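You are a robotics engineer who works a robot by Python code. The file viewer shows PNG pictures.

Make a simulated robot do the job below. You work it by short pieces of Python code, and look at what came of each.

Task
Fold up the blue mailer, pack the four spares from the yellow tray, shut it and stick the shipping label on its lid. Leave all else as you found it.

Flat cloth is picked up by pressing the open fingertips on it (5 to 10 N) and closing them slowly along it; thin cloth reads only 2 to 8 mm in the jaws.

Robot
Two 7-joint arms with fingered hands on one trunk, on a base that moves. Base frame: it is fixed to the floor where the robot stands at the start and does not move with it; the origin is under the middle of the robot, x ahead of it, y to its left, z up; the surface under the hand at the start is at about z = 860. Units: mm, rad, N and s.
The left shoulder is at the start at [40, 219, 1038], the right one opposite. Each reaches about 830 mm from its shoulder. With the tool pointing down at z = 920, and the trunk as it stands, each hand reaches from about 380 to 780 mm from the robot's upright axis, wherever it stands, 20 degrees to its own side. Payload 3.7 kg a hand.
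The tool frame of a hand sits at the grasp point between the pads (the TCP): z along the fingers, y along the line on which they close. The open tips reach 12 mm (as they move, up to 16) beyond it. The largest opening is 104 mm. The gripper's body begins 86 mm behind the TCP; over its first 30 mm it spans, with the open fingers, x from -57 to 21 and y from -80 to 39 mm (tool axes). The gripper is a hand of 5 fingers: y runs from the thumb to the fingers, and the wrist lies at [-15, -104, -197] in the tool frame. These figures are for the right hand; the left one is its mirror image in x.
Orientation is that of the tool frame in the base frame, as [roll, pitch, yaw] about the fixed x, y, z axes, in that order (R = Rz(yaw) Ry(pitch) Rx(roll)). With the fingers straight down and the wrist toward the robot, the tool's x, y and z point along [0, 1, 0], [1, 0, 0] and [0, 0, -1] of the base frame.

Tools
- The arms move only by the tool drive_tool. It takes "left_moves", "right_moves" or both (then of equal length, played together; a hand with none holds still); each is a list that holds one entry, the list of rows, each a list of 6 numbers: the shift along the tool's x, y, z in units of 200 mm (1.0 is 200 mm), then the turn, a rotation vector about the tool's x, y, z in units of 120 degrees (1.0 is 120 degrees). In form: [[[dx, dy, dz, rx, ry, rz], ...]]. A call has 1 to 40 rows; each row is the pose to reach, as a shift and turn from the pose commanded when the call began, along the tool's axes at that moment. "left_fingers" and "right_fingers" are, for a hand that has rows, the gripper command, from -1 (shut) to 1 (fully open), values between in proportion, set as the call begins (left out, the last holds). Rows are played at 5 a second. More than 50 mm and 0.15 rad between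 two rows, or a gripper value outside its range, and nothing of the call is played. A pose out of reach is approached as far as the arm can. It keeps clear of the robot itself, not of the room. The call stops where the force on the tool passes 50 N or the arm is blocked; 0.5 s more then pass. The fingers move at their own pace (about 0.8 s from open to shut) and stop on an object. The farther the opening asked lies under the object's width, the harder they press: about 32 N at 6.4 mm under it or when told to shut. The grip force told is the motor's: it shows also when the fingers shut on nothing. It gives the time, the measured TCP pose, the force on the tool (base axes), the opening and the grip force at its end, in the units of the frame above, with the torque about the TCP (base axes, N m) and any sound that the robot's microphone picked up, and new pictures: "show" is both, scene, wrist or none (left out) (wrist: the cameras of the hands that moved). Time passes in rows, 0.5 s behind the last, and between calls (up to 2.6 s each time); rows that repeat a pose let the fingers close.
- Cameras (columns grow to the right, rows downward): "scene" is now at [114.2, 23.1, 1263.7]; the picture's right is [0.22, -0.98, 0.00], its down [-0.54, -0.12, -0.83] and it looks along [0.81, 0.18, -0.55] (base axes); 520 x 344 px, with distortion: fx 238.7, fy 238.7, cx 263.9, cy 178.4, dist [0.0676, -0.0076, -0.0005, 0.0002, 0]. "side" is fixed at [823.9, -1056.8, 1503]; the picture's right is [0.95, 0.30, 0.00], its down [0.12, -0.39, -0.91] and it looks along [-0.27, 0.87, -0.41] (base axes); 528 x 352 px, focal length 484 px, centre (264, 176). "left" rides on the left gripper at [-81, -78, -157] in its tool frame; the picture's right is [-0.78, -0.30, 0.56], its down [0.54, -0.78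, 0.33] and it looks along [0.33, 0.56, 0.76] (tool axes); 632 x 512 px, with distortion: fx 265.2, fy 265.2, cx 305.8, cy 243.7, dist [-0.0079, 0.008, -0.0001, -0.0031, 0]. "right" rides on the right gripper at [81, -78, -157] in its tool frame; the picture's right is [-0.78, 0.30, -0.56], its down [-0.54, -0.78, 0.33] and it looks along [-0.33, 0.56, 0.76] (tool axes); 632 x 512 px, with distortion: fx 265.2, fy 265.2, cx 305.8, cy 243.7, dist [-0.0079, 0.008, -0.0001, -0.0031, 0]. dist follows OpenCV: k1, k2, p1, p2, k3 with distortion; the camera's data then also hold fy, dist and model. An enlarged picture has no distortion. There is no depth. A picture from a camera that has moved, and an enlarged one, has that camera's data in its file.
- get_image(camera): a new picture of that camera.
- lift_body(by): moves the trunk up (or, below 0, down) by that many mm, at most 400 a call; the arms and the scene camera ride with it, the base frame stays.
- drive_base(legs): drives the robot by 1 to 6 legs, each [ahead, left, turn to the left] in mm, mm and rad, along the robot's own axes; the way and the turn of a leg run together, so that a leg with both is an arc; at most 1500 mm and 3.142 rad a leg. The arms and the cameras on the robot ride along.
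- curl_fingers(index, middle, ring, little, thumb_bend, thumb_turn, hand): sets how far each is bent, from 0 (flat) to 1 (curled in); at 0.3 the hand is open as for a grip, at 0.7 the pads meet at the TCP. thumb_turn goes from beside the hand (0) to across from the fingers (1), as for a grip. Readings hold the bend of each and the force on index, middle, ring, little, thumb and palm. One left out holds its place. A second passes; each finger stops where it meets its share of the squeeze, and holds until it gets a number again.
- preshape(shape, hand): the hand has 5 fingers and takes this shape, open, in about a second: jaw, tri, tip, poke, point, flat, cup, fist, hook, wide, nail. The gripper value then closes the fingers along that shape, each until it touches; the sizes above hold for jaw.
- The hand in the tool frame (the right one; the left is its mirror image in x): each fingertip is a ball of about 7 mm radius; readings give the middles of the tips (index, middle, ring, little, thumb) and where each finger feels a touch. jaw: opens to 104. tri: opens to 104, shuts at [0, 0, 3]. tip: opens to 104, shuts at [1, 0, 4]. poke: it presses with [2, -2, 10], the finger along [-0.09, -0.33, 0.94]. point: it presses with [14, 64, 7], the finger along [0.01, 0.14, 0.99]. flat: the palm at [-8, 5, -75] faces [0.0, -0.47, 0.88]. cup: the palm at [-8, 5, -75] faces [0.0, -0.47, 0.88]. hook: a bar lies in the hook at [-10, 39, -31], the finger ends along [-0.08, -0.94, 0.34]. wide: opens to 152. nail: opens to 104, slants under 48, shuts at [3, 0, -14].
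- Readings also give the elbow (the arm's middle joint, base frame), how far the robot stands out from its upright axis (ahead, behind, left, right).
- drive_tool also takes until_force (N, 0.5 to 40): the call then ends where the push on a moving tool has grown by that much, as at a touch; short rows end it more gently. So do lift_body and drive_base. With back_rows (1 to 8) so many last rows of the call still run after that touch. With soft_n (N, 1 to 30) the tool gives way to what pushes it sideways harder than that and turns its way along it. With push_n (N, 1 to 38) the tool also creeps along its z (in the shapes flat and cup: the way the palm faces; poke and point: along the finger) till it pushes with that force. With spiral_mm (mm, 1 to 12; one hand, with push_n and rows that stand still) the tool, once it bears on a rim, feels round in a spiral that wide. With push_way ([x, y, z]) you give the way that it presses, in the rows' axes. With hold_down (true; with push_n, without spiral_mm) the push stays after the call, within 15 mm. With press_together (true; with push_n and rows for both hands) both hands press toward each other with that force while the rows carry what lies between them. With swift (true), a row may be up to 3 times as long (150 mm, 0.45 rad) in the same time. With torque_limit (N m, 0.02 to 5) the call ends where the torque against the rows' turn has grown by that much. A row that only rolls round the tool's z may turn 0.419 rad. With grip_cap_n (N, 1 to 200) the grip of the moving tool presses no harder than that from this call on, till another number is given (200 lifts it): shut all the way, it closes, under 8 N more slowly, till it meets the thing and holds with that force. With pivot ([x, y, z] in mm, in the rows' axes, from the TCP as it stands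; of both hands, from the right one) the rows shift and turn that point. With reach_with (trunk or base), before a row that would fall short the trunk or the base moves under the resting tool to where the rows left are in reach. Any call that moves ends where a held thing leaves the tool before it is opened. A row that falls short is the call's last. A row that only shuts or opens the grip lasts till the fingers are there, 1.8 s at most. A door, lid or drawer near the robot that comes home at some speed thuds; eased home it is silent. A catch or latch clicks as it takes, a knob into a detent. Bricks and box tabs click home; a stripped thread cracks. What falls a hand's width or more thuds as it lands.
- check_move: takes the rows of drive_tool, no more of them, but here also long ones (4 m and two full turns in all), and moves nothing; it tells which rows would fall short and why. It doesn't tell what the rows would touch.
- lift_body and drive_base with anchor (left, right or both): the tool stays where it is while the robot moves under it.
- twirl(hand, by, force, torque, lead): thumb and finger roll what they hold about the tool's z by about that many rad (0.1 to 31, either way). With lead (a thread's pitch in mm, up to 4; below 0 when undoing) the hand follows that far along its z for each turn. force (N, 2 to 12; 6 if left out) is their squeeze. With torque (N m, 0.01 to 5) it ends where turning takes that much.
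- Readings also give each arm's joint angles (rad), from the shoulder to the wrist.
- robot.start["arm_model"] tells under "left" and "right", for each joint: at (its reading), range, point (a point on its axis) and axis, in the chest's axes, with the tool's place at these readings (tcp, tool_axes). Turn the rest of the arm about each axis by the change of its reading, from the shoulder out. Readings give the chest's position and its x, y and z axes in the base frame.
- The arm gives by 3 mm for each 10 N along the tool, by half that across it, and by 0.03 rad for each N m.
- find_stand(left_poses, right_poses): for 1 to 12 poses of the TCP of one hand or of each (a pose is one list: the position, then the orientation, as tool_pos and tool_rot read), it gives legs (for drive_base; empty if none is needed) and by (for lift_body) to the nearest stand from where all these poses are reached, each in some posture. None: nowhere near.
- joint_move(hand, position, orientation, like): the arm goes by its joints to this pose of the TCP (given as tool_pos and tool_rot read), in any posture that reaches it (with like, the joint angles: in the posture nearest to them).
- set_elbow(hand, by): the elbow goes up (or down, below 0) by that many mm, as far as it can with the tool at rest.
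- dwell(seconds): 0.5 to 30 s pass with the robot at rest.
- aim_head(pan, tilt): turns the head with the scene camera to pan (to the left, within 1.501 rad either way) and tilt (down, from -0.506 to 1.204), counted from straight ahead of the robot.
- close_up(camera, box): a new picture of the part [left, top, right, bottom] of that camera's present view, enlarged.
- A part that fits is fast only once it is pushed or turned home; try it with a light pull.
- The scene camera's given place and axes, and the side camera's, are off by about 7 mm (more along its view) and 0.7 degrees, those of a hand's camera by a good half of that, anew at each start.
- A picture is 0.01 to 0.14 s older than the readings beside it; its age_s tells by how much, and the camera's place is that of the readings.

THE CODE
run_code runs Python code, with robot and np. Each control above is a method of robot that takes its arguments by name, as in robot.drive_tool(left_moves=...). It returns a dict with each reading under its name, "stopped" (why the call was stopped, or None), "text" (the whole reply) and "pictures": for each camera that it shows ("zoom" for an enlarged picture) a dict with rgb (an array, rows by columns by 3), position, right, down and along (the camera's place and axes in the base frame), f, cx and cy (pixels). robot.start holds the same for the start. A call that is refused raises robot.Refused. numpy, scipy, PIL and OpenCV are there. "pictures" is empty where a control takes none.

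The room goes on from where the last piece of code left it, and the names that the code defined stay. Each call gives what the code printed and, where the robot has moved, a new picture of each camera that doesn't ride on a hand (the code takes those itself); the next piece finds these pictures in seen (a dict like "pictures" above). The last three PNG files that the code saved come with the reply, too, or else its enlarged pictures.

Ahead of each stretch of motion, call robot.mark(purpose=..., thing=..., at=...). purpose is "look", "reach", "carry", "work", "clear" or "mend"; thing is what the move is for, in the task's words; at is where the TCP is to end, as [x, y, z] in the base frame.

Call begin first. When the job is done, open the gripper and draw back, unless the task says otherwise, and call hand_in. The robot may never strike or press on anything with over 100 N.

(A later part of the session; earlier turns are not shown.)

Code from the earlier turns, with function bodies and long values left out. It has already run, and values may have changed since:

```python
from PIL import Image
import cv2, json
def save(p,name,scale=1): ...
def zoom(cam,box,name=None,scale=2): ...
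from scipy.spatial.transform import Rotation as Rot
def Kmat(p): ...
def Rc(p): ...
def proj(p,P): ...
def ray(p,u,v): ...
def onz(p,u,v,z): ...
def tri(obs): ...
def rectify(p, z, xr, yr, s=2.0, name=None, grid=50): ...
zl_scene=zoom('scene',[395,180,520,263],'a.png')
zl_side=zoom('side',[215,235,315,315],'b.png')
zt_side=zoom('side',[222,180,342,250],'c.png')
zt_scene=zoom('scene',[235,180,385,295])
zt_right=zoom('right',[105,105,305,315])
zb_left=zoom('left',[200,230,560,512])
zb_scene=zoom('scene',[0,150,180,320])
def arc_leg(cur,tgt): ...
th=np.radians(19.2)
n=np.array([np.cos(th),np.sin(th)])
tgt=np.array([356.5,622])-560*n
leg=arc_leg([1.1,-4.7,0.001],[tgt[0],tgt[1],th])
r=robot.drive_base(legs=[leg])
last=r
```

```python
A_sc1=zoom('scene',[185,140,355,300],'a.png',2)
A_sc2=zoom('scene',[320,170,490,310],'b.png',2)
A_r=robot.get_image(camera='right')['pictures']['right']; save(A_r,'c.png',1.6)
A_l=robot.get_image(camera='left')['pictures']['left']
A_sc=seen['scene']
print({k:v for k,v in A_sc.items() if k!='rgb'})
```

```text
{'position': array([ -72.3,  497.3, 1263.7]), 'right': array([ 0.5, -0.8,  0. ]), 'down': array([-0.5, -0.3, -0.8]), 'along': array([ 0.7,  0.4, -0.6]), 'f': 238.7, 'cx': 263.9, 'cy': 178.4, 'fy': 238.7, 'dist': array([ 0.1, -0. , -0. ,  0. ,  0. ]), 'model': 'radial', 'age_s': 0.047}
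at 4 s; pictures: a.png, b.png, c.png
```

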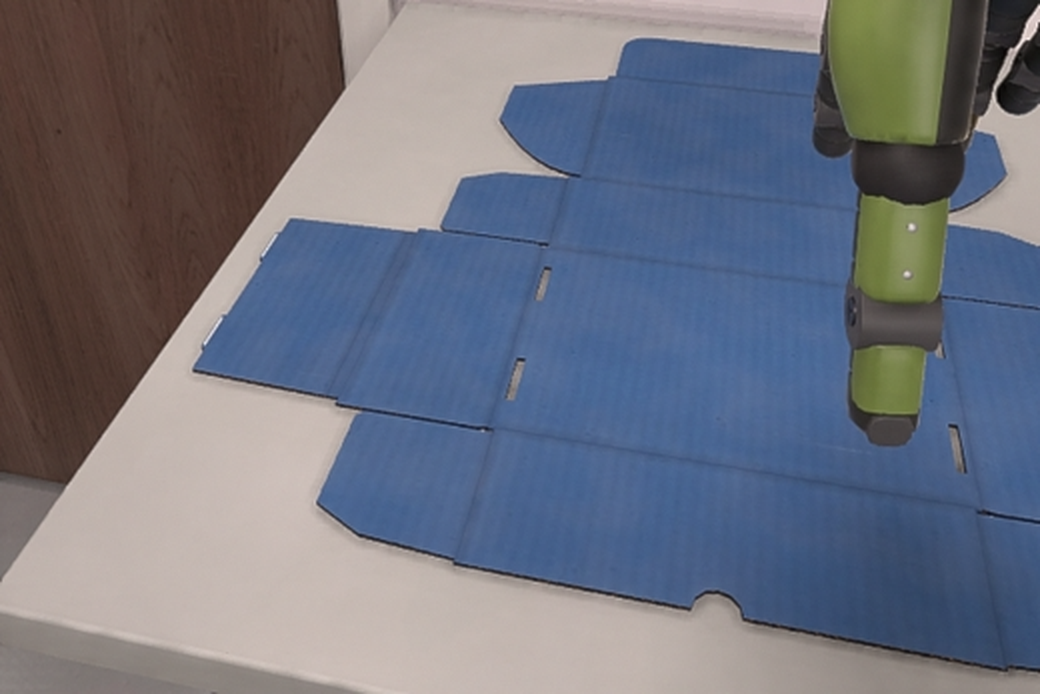

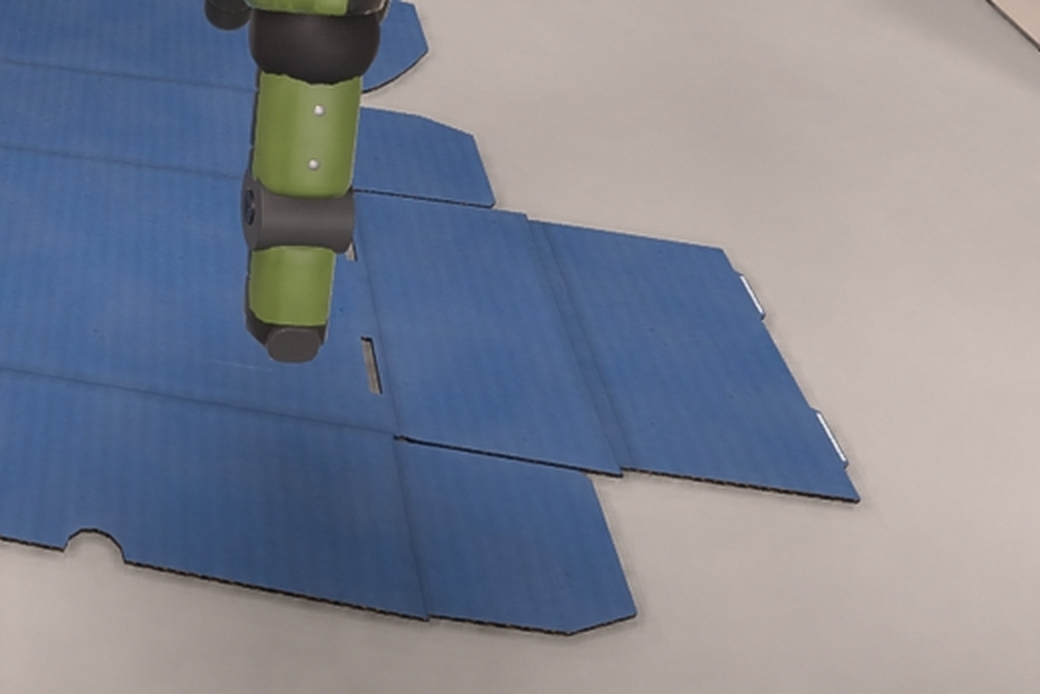

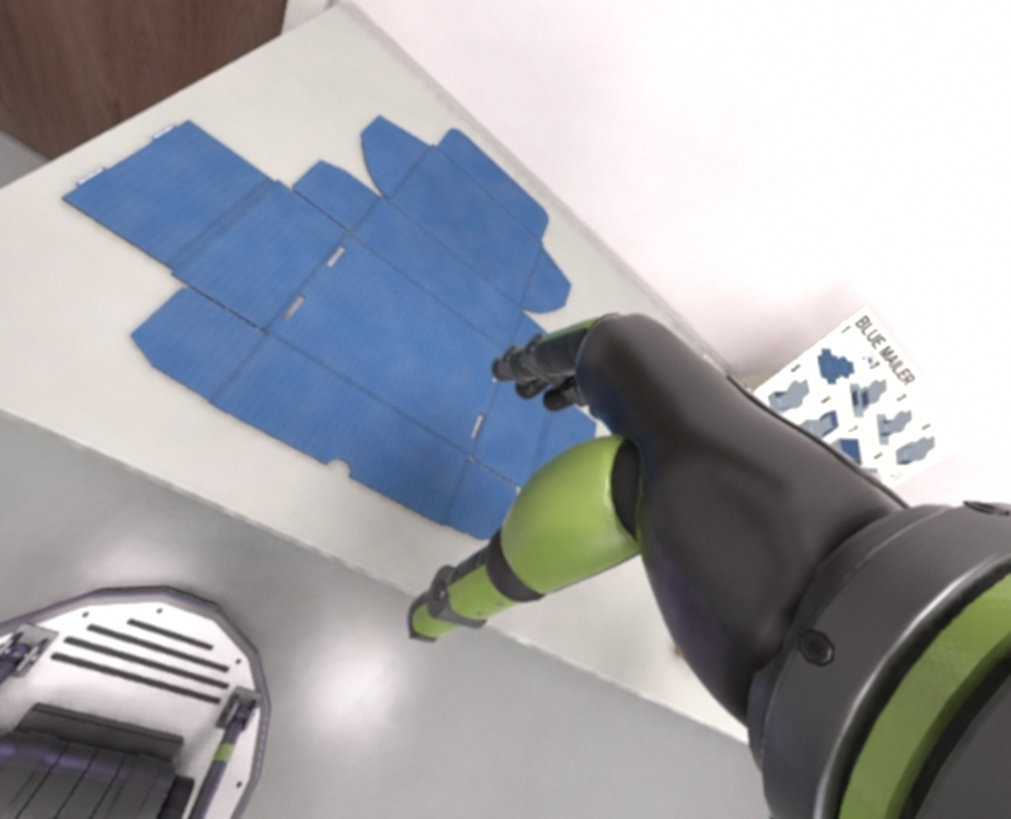

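```python
A_rz=zoom('right',[30,60,380,345],'a.png',2)
save(zb_left,'b.png',2)
A_side=zoom('side',[228,108,388,176],'c.png',2.5)
```

```text
at 4 s; pictures: a.png, b.png, c.png
```

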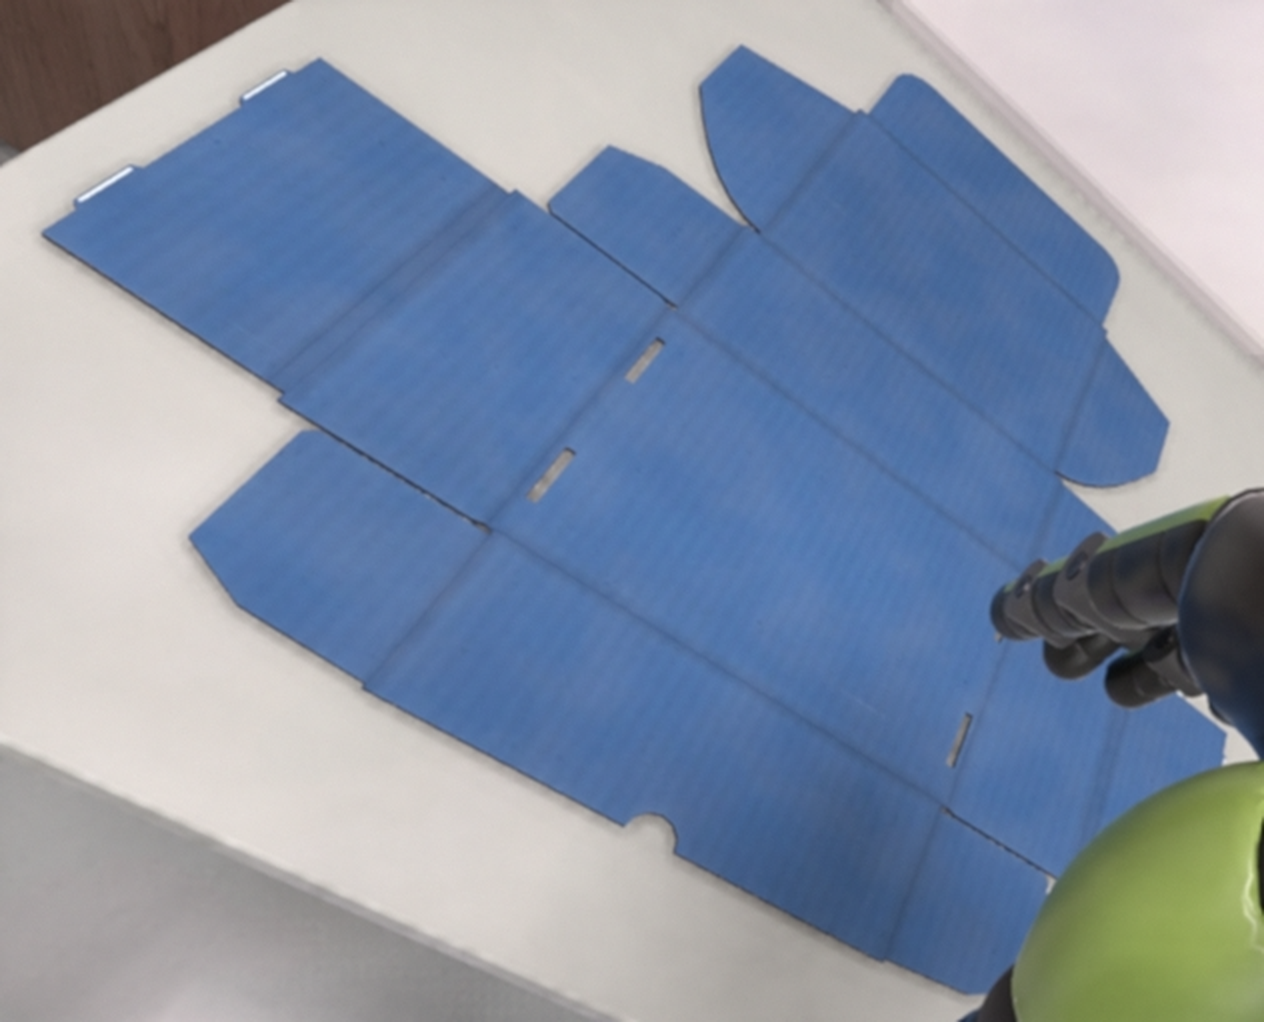

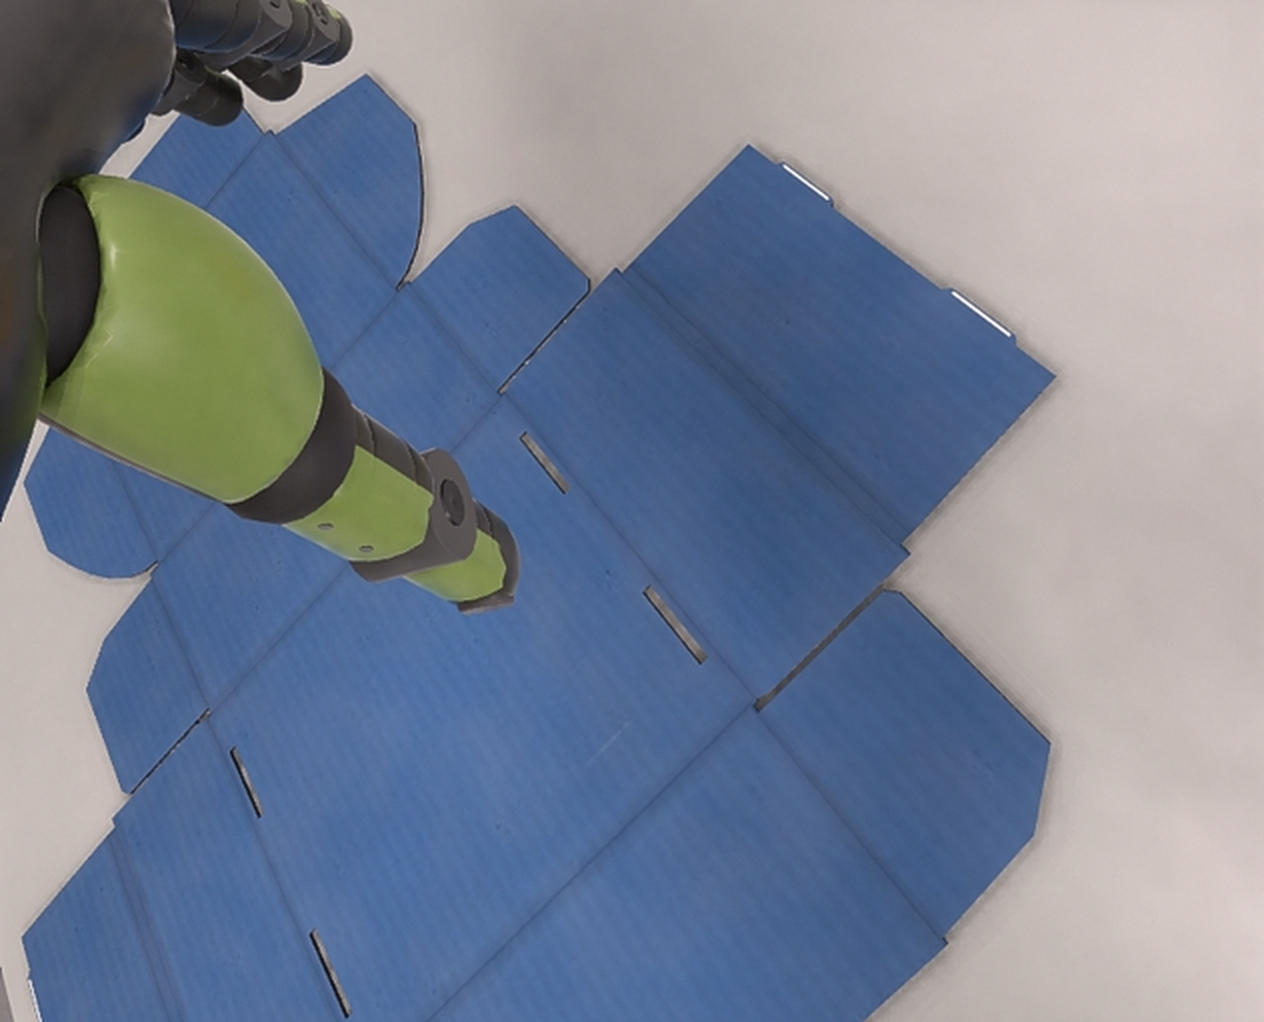

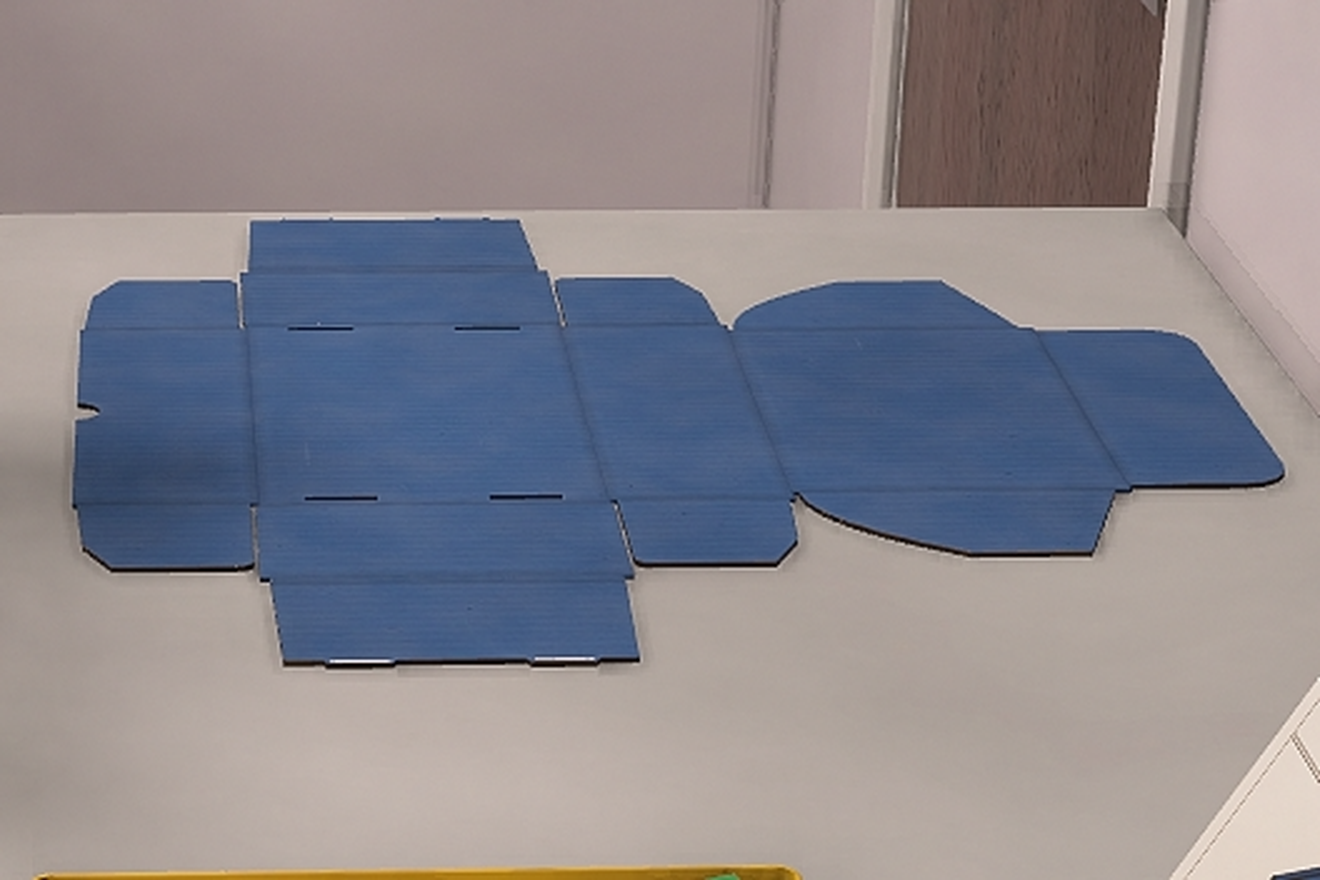

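```python
from scipy.optimize import least_squares
def sc(d,s): return {k:((u+.5)/s-.5,(v+.5)/s-.5) for k,(u,v) in d.items()}
OBS=[]
OBS.append(('right',A_rz,sc(dict(LiF=(42,234),LiB=(320,58),LoF=(278,400),LoB=(517,190),bLF=(490,530),bLB=(677,307),eLF1=(189,538),eLF2=(238,604),fwL=(362,686),nL=(622,826),nR=(675,853),fwR=(884,962),bRF=(944,808),eLB1=(609,146),eLB2=(664,167),fL1=(700,88),fL2=(741,45),lidL=(861,110),lidR=(1106,330),fR2=(1169,423),fR1=(1157,469),sLF=(551,475),sLB=(645,360),sRF=(959,740),RiB=(1226,735)),2)))
OBS.append(('left',zb_left,sc(dict(RiB=(748,145),RiF=(1056,376),RoB=(616,268),RoF=(910,552),bRB=(500,393),bRF=(757,708),eRF1=(1050,743),eRF2=(1034,835),fwR=(947,942),eRB1=(515,205),eRB2=(470,224),fR1=(416,124),fR2=(366,74),lidR=(269,130),sRB=(545,462),sRF=(675,624),sLB=(246,782),sLF=(331,973),bLB=(208,711),eLB1=(87,690),eLB2=(105,638),LiB=(22,938),LoB=(113,822),fL1=(48,549),fL2=(25,483)),2)))
OBS.append(('side',A_side,sc(dict(LiF=(251,221),LiB=(519,220),LoF=(241,273),LoB=(547,271),RiF=(284,661),RiB=(639,657),RoF=(260,578),RoB=(634,575),fwR=(73,505),fwL=(81,330),eRF1=(112,568),eRF2=(83,547),eLF1=(121,281),eLF2=(92,297),eRB1=(778,563),eRB2=(797,541),eLB1=(673,278),eLB2=(703,293),fR1=(968,552),fR2=(1092,551),fL1=(838,282),fL2=(941,281),lidR=(1131,488),lidL=(1032,328),sRF=(341,498),sRB=(526,496),sLF=(321,328),sLB=(487,328),bRB=(613,500)),2.5)))
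OBS.append(('scene',A_sc1,sc(dict(LiF=(193,370),LiB=(290,219),LoF=(336,403),LoB=(419,229),bLF=(489,430),bLB=(549,244),eLF1=(318,502),eLF2=(360,534),fwL=(454,564),nL=(691,608),nR=(744,619),fwR=(1006,668),bRF=(978,511),eLB1=(461,179),eLB2=(503,172),fL1=(501,119),fL2=(514,86),lidL=(609,76),sLF=(516,379),sLB=(544,283),sRF=(957,449),fR1=(1005,173),fR2=(994,135)),2)))
OBS.append(('scene',A_sc2,sc(dict(RiF=(859,499),RiB=(723,249),RoF=(623,474),RoB=(526,213),bRF=(396,436),fwR=(429,618),eRF1=(636,613),eRF2=(569,632),nL=(63,549),nR=(125,561),sRF=(371,365),eRB1=(473,135),eRB2=(418,116),fR1=(428,50),fR2=(414,5)),2)))
save(zb_scene,'a.png',2); save(zt_scene,'b.png',2); save(zt_right,'c.png',2)
```

```text
at 4 s; pictures: a.png, b.png, c.png
```

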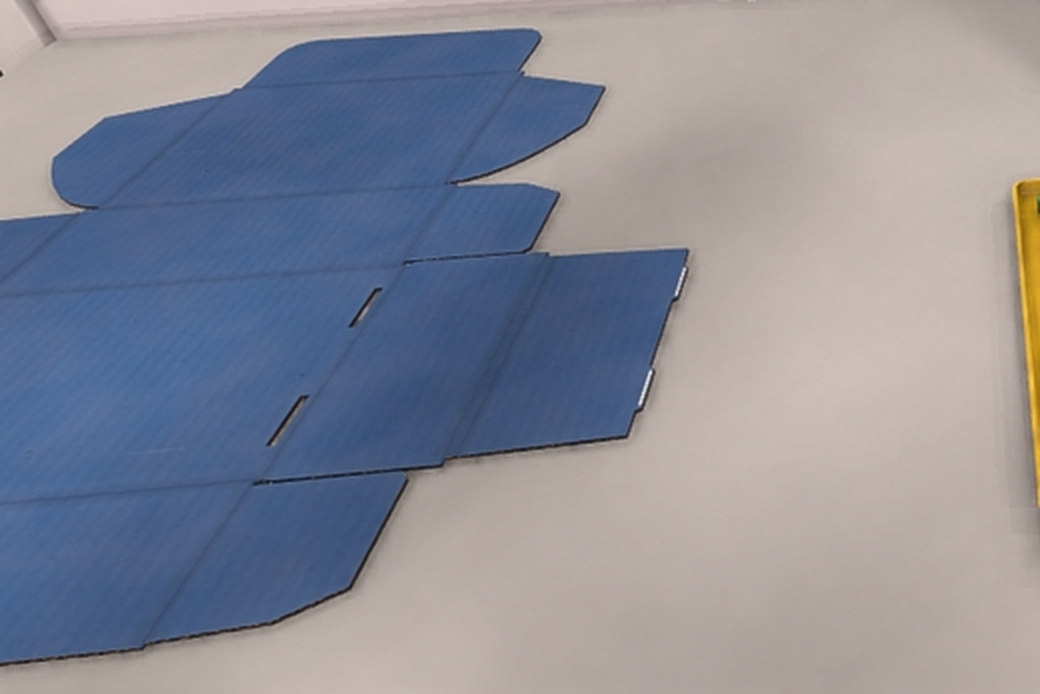

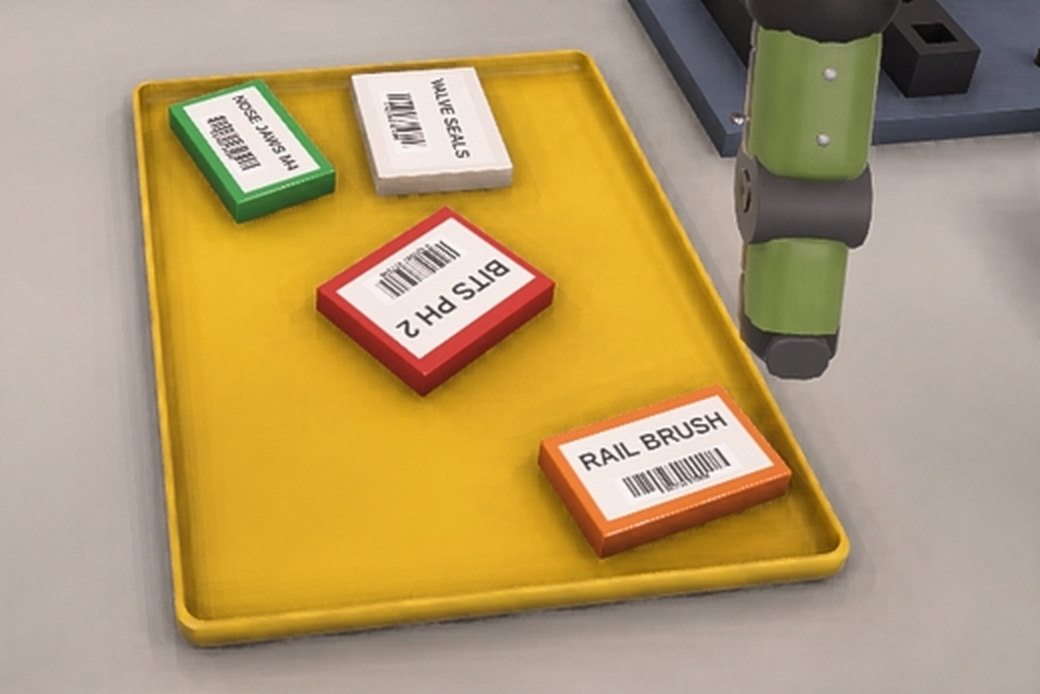

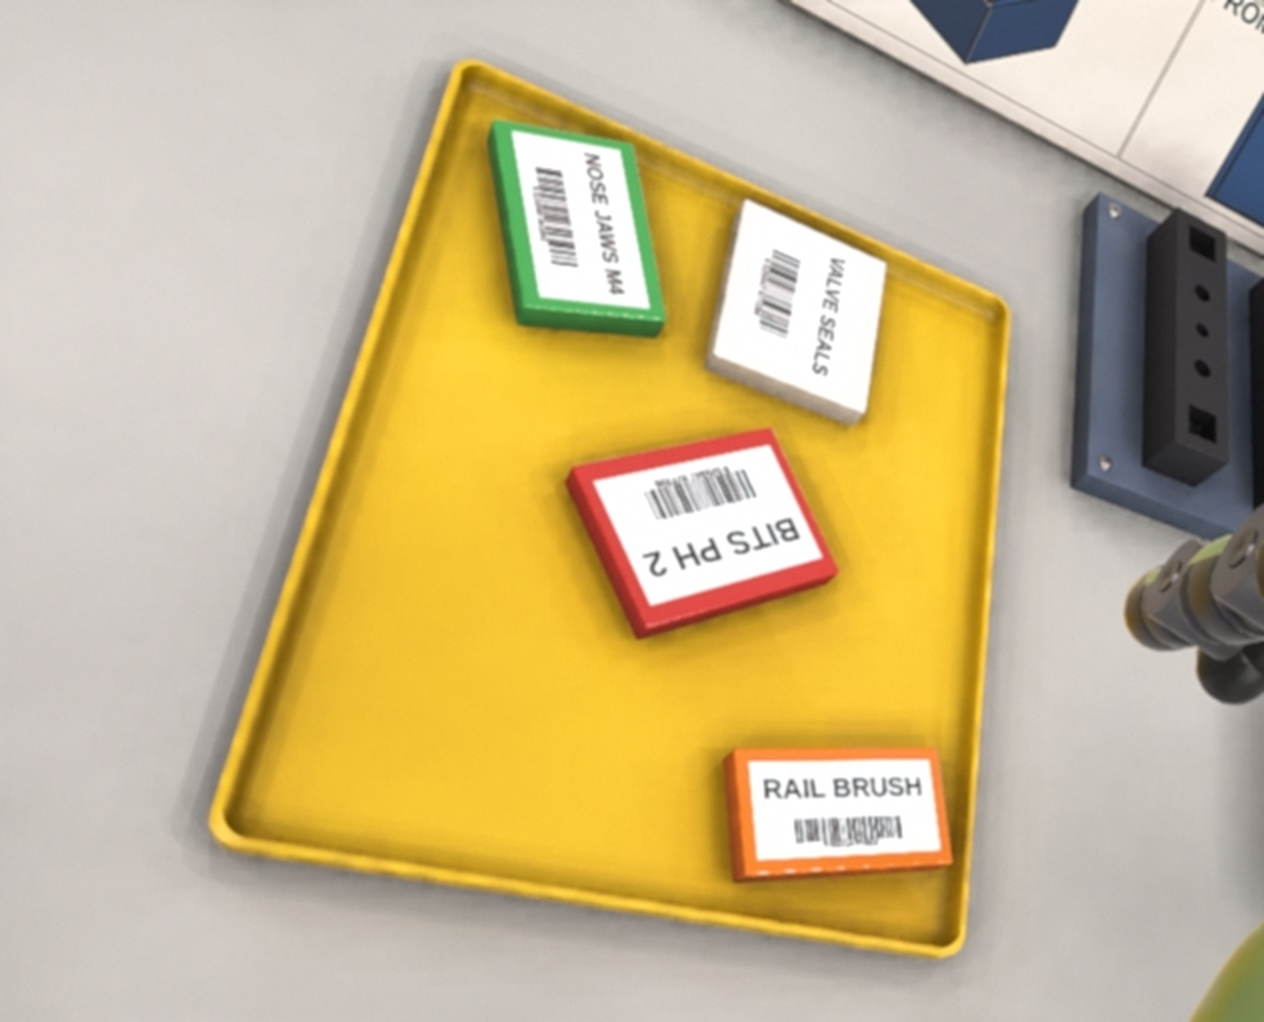

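```python
OBS.append(('scene',zb_scene,sc(dict(RiB=(688,249),RiF=(628,434),RoB=(549,253),RoF=(443,464),bRF=(254,482),bRB=(404,263),eRF1=(350,587),eRF2=(274,621),fwR=(143,647),eRB1=(559,192),eRB2=(528,183),fR1=(586,124),fR2=(605,86),lidR=(524,72),lidL=(234,89),fL2=(106,118),fL1=(54,157),sRB=(366,307),sRF=(288,420)),2)))
OBS.append(('scene',zt_scene,sc(dict(r1=(445,222),r2=(536,279),r3=(419,359),r4=(336,292),o1=(556,447),o2=(718,395),o3=(772,466),o4=(608,522),g1=(182,110),g2=(256,87),g3=(321,169),g4=(243,194),w1=(353,72),w2=(474,67),w3=(512,168),w4=(380,177)),2)))
OBS.append(('right',zt_right,sc(dict(r4=(593,481),r1=(765,444),r2=(821,558),r3=(649,606),o1=(748,761),o2=(929,759),o3=(940,852),o4=(756,862),g1=(511,131),g2=(621,148),g3=(651,308),g4=(538,295),w1=(746,199),w2=(887,263),w3=(864,413),w4=(713,353)),2)))
OBS.append(('side',zt_side,sc(dict(r4=(479,253),r1=(605,331),r2=(489,374),r3=(373,291),o1=(230,360),o2=(285,456),o3=(180,470),o4=(134,367),g1=(823,181),g2=(879,226),g3=(703,258),g4=(660,213),w1=(916,297),w2=(940,386),w3=(706,390),w4=(689,298)),2)))
OBS.append(('scene',zl_scene,sc(dict(l1=(300,174),l2=(567,146),l3=(994,471),l4=(677,514)),2)))
OBS.append(('side',zl_side,sc(dict(l1=(650,124),l2=(680,311),l3=(170,330),l4=(171,138)),2)))
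CAMS=['scene','side','left','right']
CAL={c:np.zeros(6) for c in CAMS}
def fix(p,cam,e=None):
    e=CAL[cam] if e is None else e
    R0=Rc(p); U,_,Vt=np.linalg.svd(R0); R0=U@Vt
    R=Rot.from_rotvec(e[3:]).as_matrix()@R0
    q=dict(p); q['position']=np.asarray(p['position'],float)+R0.T@e[:3]; q['right'],q['down'],q['along']=R
    return q
def bundle(OBS,extra=None):
    names=sorted({k for _,_,d in OBS for k in d}); 
    X0=np.array([tri([(fix(p,c),*d[k]) for c,p,d in OBS if k in d])[0] for k in names])
    idx={k:i for i,k in enumerate(names)}
    sig={'scene':[4,4,6,.008,.008,.008],'side':[4,4,6,.008,.008,.008],'left':[2.3,2.3,3.5,.0045,.0045,.0045],'right':[2.3,2.3,3.5,.0045,.0045,.0045]}
    def res(x):
        X=x[24:].reshape(-1,3); out=[]
        for i,c in enumerate(CAMS): out.append(x[6*i:6*i+6]/np.array(sig[c]))
        for c,p,d in OBS:
            i=CAMS.index(c); q=fix(p,c,x[6*i:6*i+6]); ks=list(d)
            out.append(((proj(q,X[[idx[k] for k in ks]])-np.array([d[k] for k in ks]))/0.7).ravel())
        if extra: out.append(np.array(extra({k:X[idx[k]] for k in names})))
        return np.concatenate(out)
    s=least_squares(res,np.r_[np.concatenate([CAL[c] for c in CAMS]),X0.ravel()],loss='soft_l1',x_scale='jac')
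    for i,c in enumerate(CAMS): CAL[c]=s.x[6*i:6*i+6]; print(c,CAL[c][:3],np.degrees(CAL[c][3:]).round(2).tolist())
    print('rms',np.sqrt(np.mean(s.fun[24:]**2))*.7)
    return {k:s.x[24:].reshape(-1,3)[idx[k]] for k in names}
PT=bundle(OBS,lambda P:[(P[k][2]-P['sRF'][2])/0.3 for k in ['sRB','sLF','sLB']]+[(P['sRF'][2]-863)/4])
c0=np.mean([PT[k] for k in ['sRF','sRB','sLF','sLB']],0)
vv=PT['sLF']+PT['sLB']-PT['sRF']-PT['sRB']; ang=np.arctan2(vv[1],vv[0])-np.pi/2
print(c0,np.degrees(ang))
Rb=Rot.from_euler('z',ang).as_matrix()
for k in PT: print(k,PT[k],Rb.T@(PT[k]-c0))
```

```text
scene [ 0.3 -2.1  0.8] [-0.23, 0.58, -0.19]
side [ 1.7 -1.4 -0.9] [0.58, 0.11, 0.45]
left [ 0.5 -0.8 -7.2] [-0.29, -0.21, 0.4]
right [-0.7  1.   2.6] [-0.18, -0.08, 0.31]
rms 0.42674660002445103
[353.2 615.9 861.7] 19.63218281417097
LiB [324.1 908.1 861.5] [ 70.8 285.   -0.2]
LiF [190.7 859.7 861.4] [-71.1 284.2  -0.2]
LoB [358.9 829.4 862.1] [ 77.2 199.2   0.4]
LoF [212.7 777.7 861.3] [-77.9 199.6  -0.4]
RiB [515.5 371.3 861.4] [  70.7 -284.9   -0.3]
RiF [382.7 323.9 861. ] [ -70.3 -285.    -0.7]
RoB [494.1 453.7 861.2] [  78.2 -200.1   -0.5]
RoF [347.7 401.1 860.9] [ -77.3 -200.4   -0.7]
bLB [388.5 751.  862.6] [ 78.7 115.4   1. ]
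bLF [240.2 698.9 861.8] [-78.5 116.1   0.1]
bRB [466.  533.2 861.4] [  78.5 -115.8   -0.3]
bRF [318.3 480.1 862.1] [ -78.4 -116.1    0.4]
eLB1 [422.2 839.3 861.3] [140.  187.2  -0.4]
eLB2 [442.8 820.  861.8] [153.  162.1   0.2]
eLF1 [158.8 744.4 861.5] [-139.9  186.3   -0.1]
eLF2 [155.3 716.6 861.8] [-152.6  161.3    0.2]
eRB1 [548.4 486.8 861.2] [ 140.5 -187.2   -0.5]
eRB2 [551.8 514.6 860.8] [ 153.1 -162.2   -0.8]
eRF1 [285.  392.9 860.6] [-139.1 -187.1   -1.1]
eRF2 [264.7 412.  860.5] [-151.8 -162.3   -1.1]
fL1 [503.9 858.6 862. ] [223.5 178.    0.4]
fL2 [552.6 876.8 861.8] [275.5 178.7   0.1]
fR1 [623.5 522.6 861.7] [ 223.3 -178.7    0. ]
fR2 [672.9 540.2 861.7] [ 275.7 -178.7    0. ]
fwL [166.2 671.8 860.3] [-157.3  115.5   -1.3]
fwR [244.2 454.3 860.7] [-156.9 -115.6   -1. ]
g1 [594.6 164.3 874.5] [  75.6 -506.5   12.9]
g2 [618.  137.6 874.7] [  88.8 -539.4   13. ]
g3 [569.8  99.  874.5] [  30.4 -559.6   12.9]
g4 [549.  126.9 873.3] [  20.1 -526.3   11.6]
l1 [ 595.  -221.2  933.8] [ -53.5 -869.7   72.1]
l2 [ 622.5 -292.   934. ] [ -51.4 -945.6   72.3]
l3 [ 516.1 -333.8  933.6] [-165.6 -949.3   71.9]
l4 [ 487.7 -262.5  933.6] [-168.5 -872.5   71.9]
lidL [606.8 820.1 861.9] [307.5 107.1   0.3]
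lidR [679.7 619.1 861.3] [ 308.7 -106.7   -0.4]
nL [199.9 573.6 862.6] [-158.6   11.7    1. ]
nR [207.7 552.3 862.3] [-158.4  -11.     0.6]
o1 [450.5  -2.6 871.6] [-116.1 -615.3    9.9]
o2 [483.7 -54.6 873.4] [-102.3 -675.4   11.8]
o3 [457.3 -71.1 873.2] [-132.7 -682.    11.5]
o4 [423.8 -19.4 873.1] [-147.  -622.1   11.4]
r1 [552.   45.7 873.2] [  -4.3 -603.8   11.5]
r2 [526.1   9.6 873.4] [ -40.8 -629.2   11.8]
r3 [477.2  46.9 873.6] [ -74.3 -577.6   11.9]
r4 [502.2  80.8 874.3] [ -39.4 -554.1   12.7]
sLB [353.9 734.7 861.7] [ 40.6 111.7   0. ]
sLF [277.4 707.3 861.6] [-40.6 111.5  -0. ]
sRB [429.  524.4 861.7] [  40.7 -111.6    0. ]
sRF [352.4 497.1 861.6] [ -40.7 -111.6   -0. ]
w1 [637.8  97.5 873.2] [  93.9 -583.8   11.5]
w2 [655.2  45.2 873.2] [  92.8 -639.    11.5]
w3 [589.4  22.9 872.2] [  23.2 -637.9   10.6]
w4 [571.2  75.3 872.9] [  23.8 -582.4   11.2]
at 4 s; pictures: none, as the robot has not moved
```

```python
B0=np.array([c0[0],c0[1],859.0]); 
def W(p): return B0+Rb@np.asarray(p,float)      # bench/box frame -> base
def Bf(p): return Rb.T@(np.asarray(p,float)-B0)
def pose(r,h): return np.array(r[h+'_tool_pos'],float),Rot.from_euler('xyz',r[h+'_tool_rot']).as_matrix()
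z=zoom('side',[165,0,285,90],'a.png',2.4)
z=zoom('left',[230,180,370,290],'b.png',1.6)
z=zoom('scene',[0,10,120,135],'c.png',2)
```

```text
at 4 s; pictures: a.png, b.png, c.png
```

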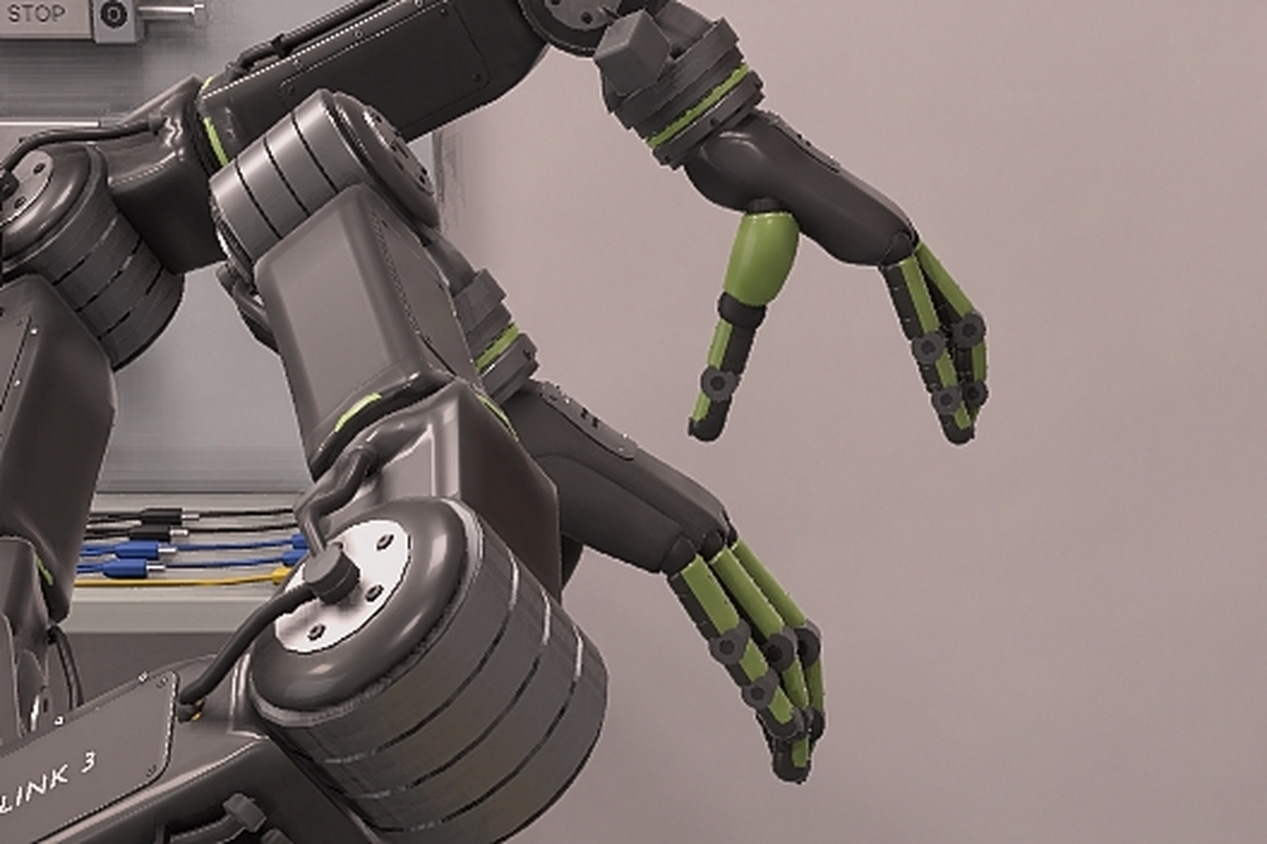

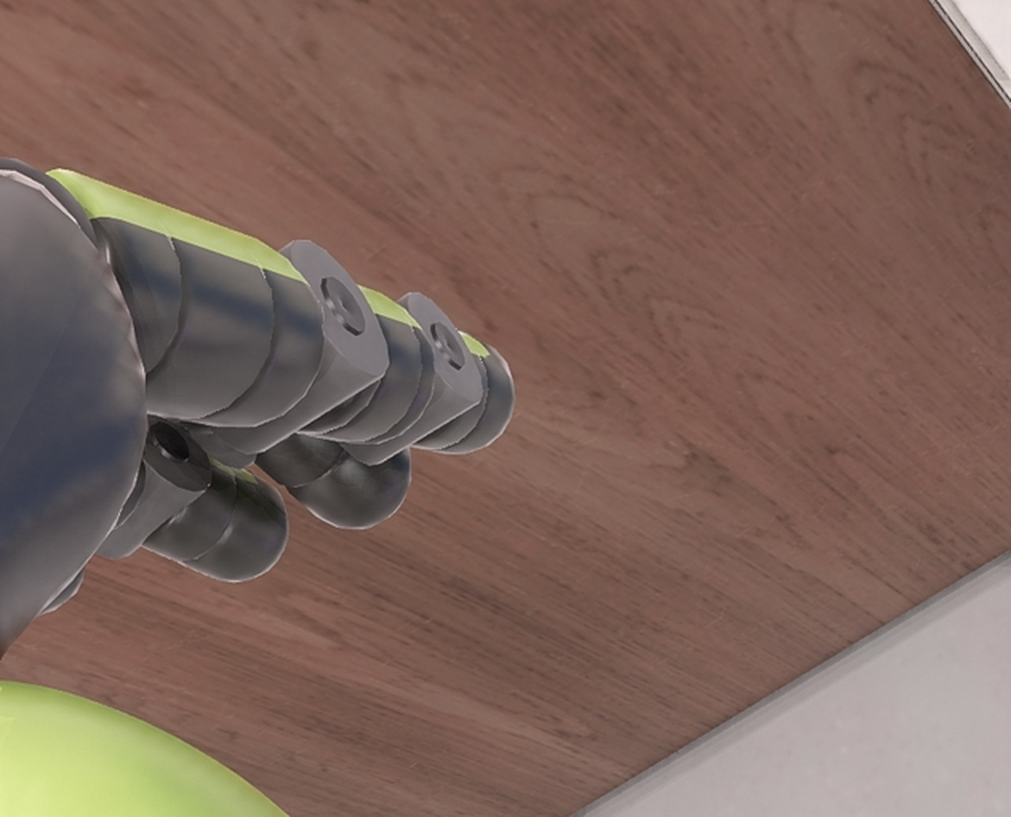

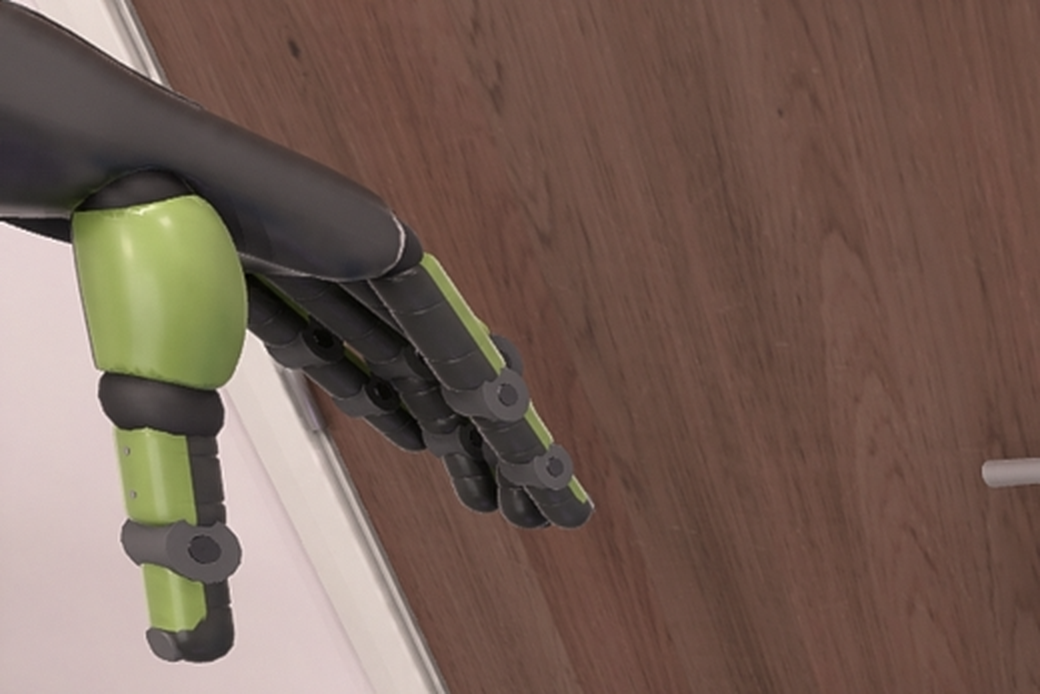

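```python
def rect_plane(p,O,ex,ey,xr,yr,s,name=None,grid=20):
    Wd=int((xr[1]-xr[0])*s);H=int((yr[1]-yr[0])*s)
    X=xr[0]+(np.arange(Wd)+.5)/s; Y=yr[0]+(np.arange(H)+.5)/s
    YY,XX=np.meshgrid(Y,X,indexing='ij')
    P=np.asarray(O)+XX.reshape(-1,1)*np.asarray(ex)+YY.reshape(-1,1)*np.asarray(ey)
    uv=proj(p,P).astype(np.float32)
    im=np.ascontiguousarray(cv2.remap(np.asarray(p['rgb']).astype(np.uint8),uv[:,0].reshape(H,Wd),uv[:,1].reshape(H,Wd),cv2.INTER_CUBIC))
    if grid:
        for x in range(int(np.ceil(xr[0]/grid))*grid,int(xr[1])+1,grid):
            c=int((x-xr[0])*s); cv2.putText(im,str(x),(c-10,12),0,.4,(255,0,0),1)
            for y in range(int(np.ceil(yr[0]/grid))*grid,int(yr[1])+1,grid):
                cv2.drawMarker(im,(c,int((y-yr[0])*s)),(255,40,40),0,5,1)
        for y in range(int(np.ceil(yr[0]/grid))*grid,int(yr[1])+1,grid):
            cv2.putText(im,str(y),(2,int((y-yr[0])*s)+4),0,.4,(255,0,0),1)
    if name: Image.fromarray(im).save(name)
    return im
pL,RL=pose(last,'left')
z=fix(zoom('side',[205,0,275,50]),'side')
rect_plane(z,pL+RL@[-4,0,0],RL[:,1],RL[:,2],(-150,100),(-210,30),4,'a.png')
z=zoom('scene',[0,95,50,135],'b.png',2)
z=zoom('scene',[70,75,120,115],'c.png',2)
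```

```text
at 4 s; pictures: a.png, b.png, c.png
```

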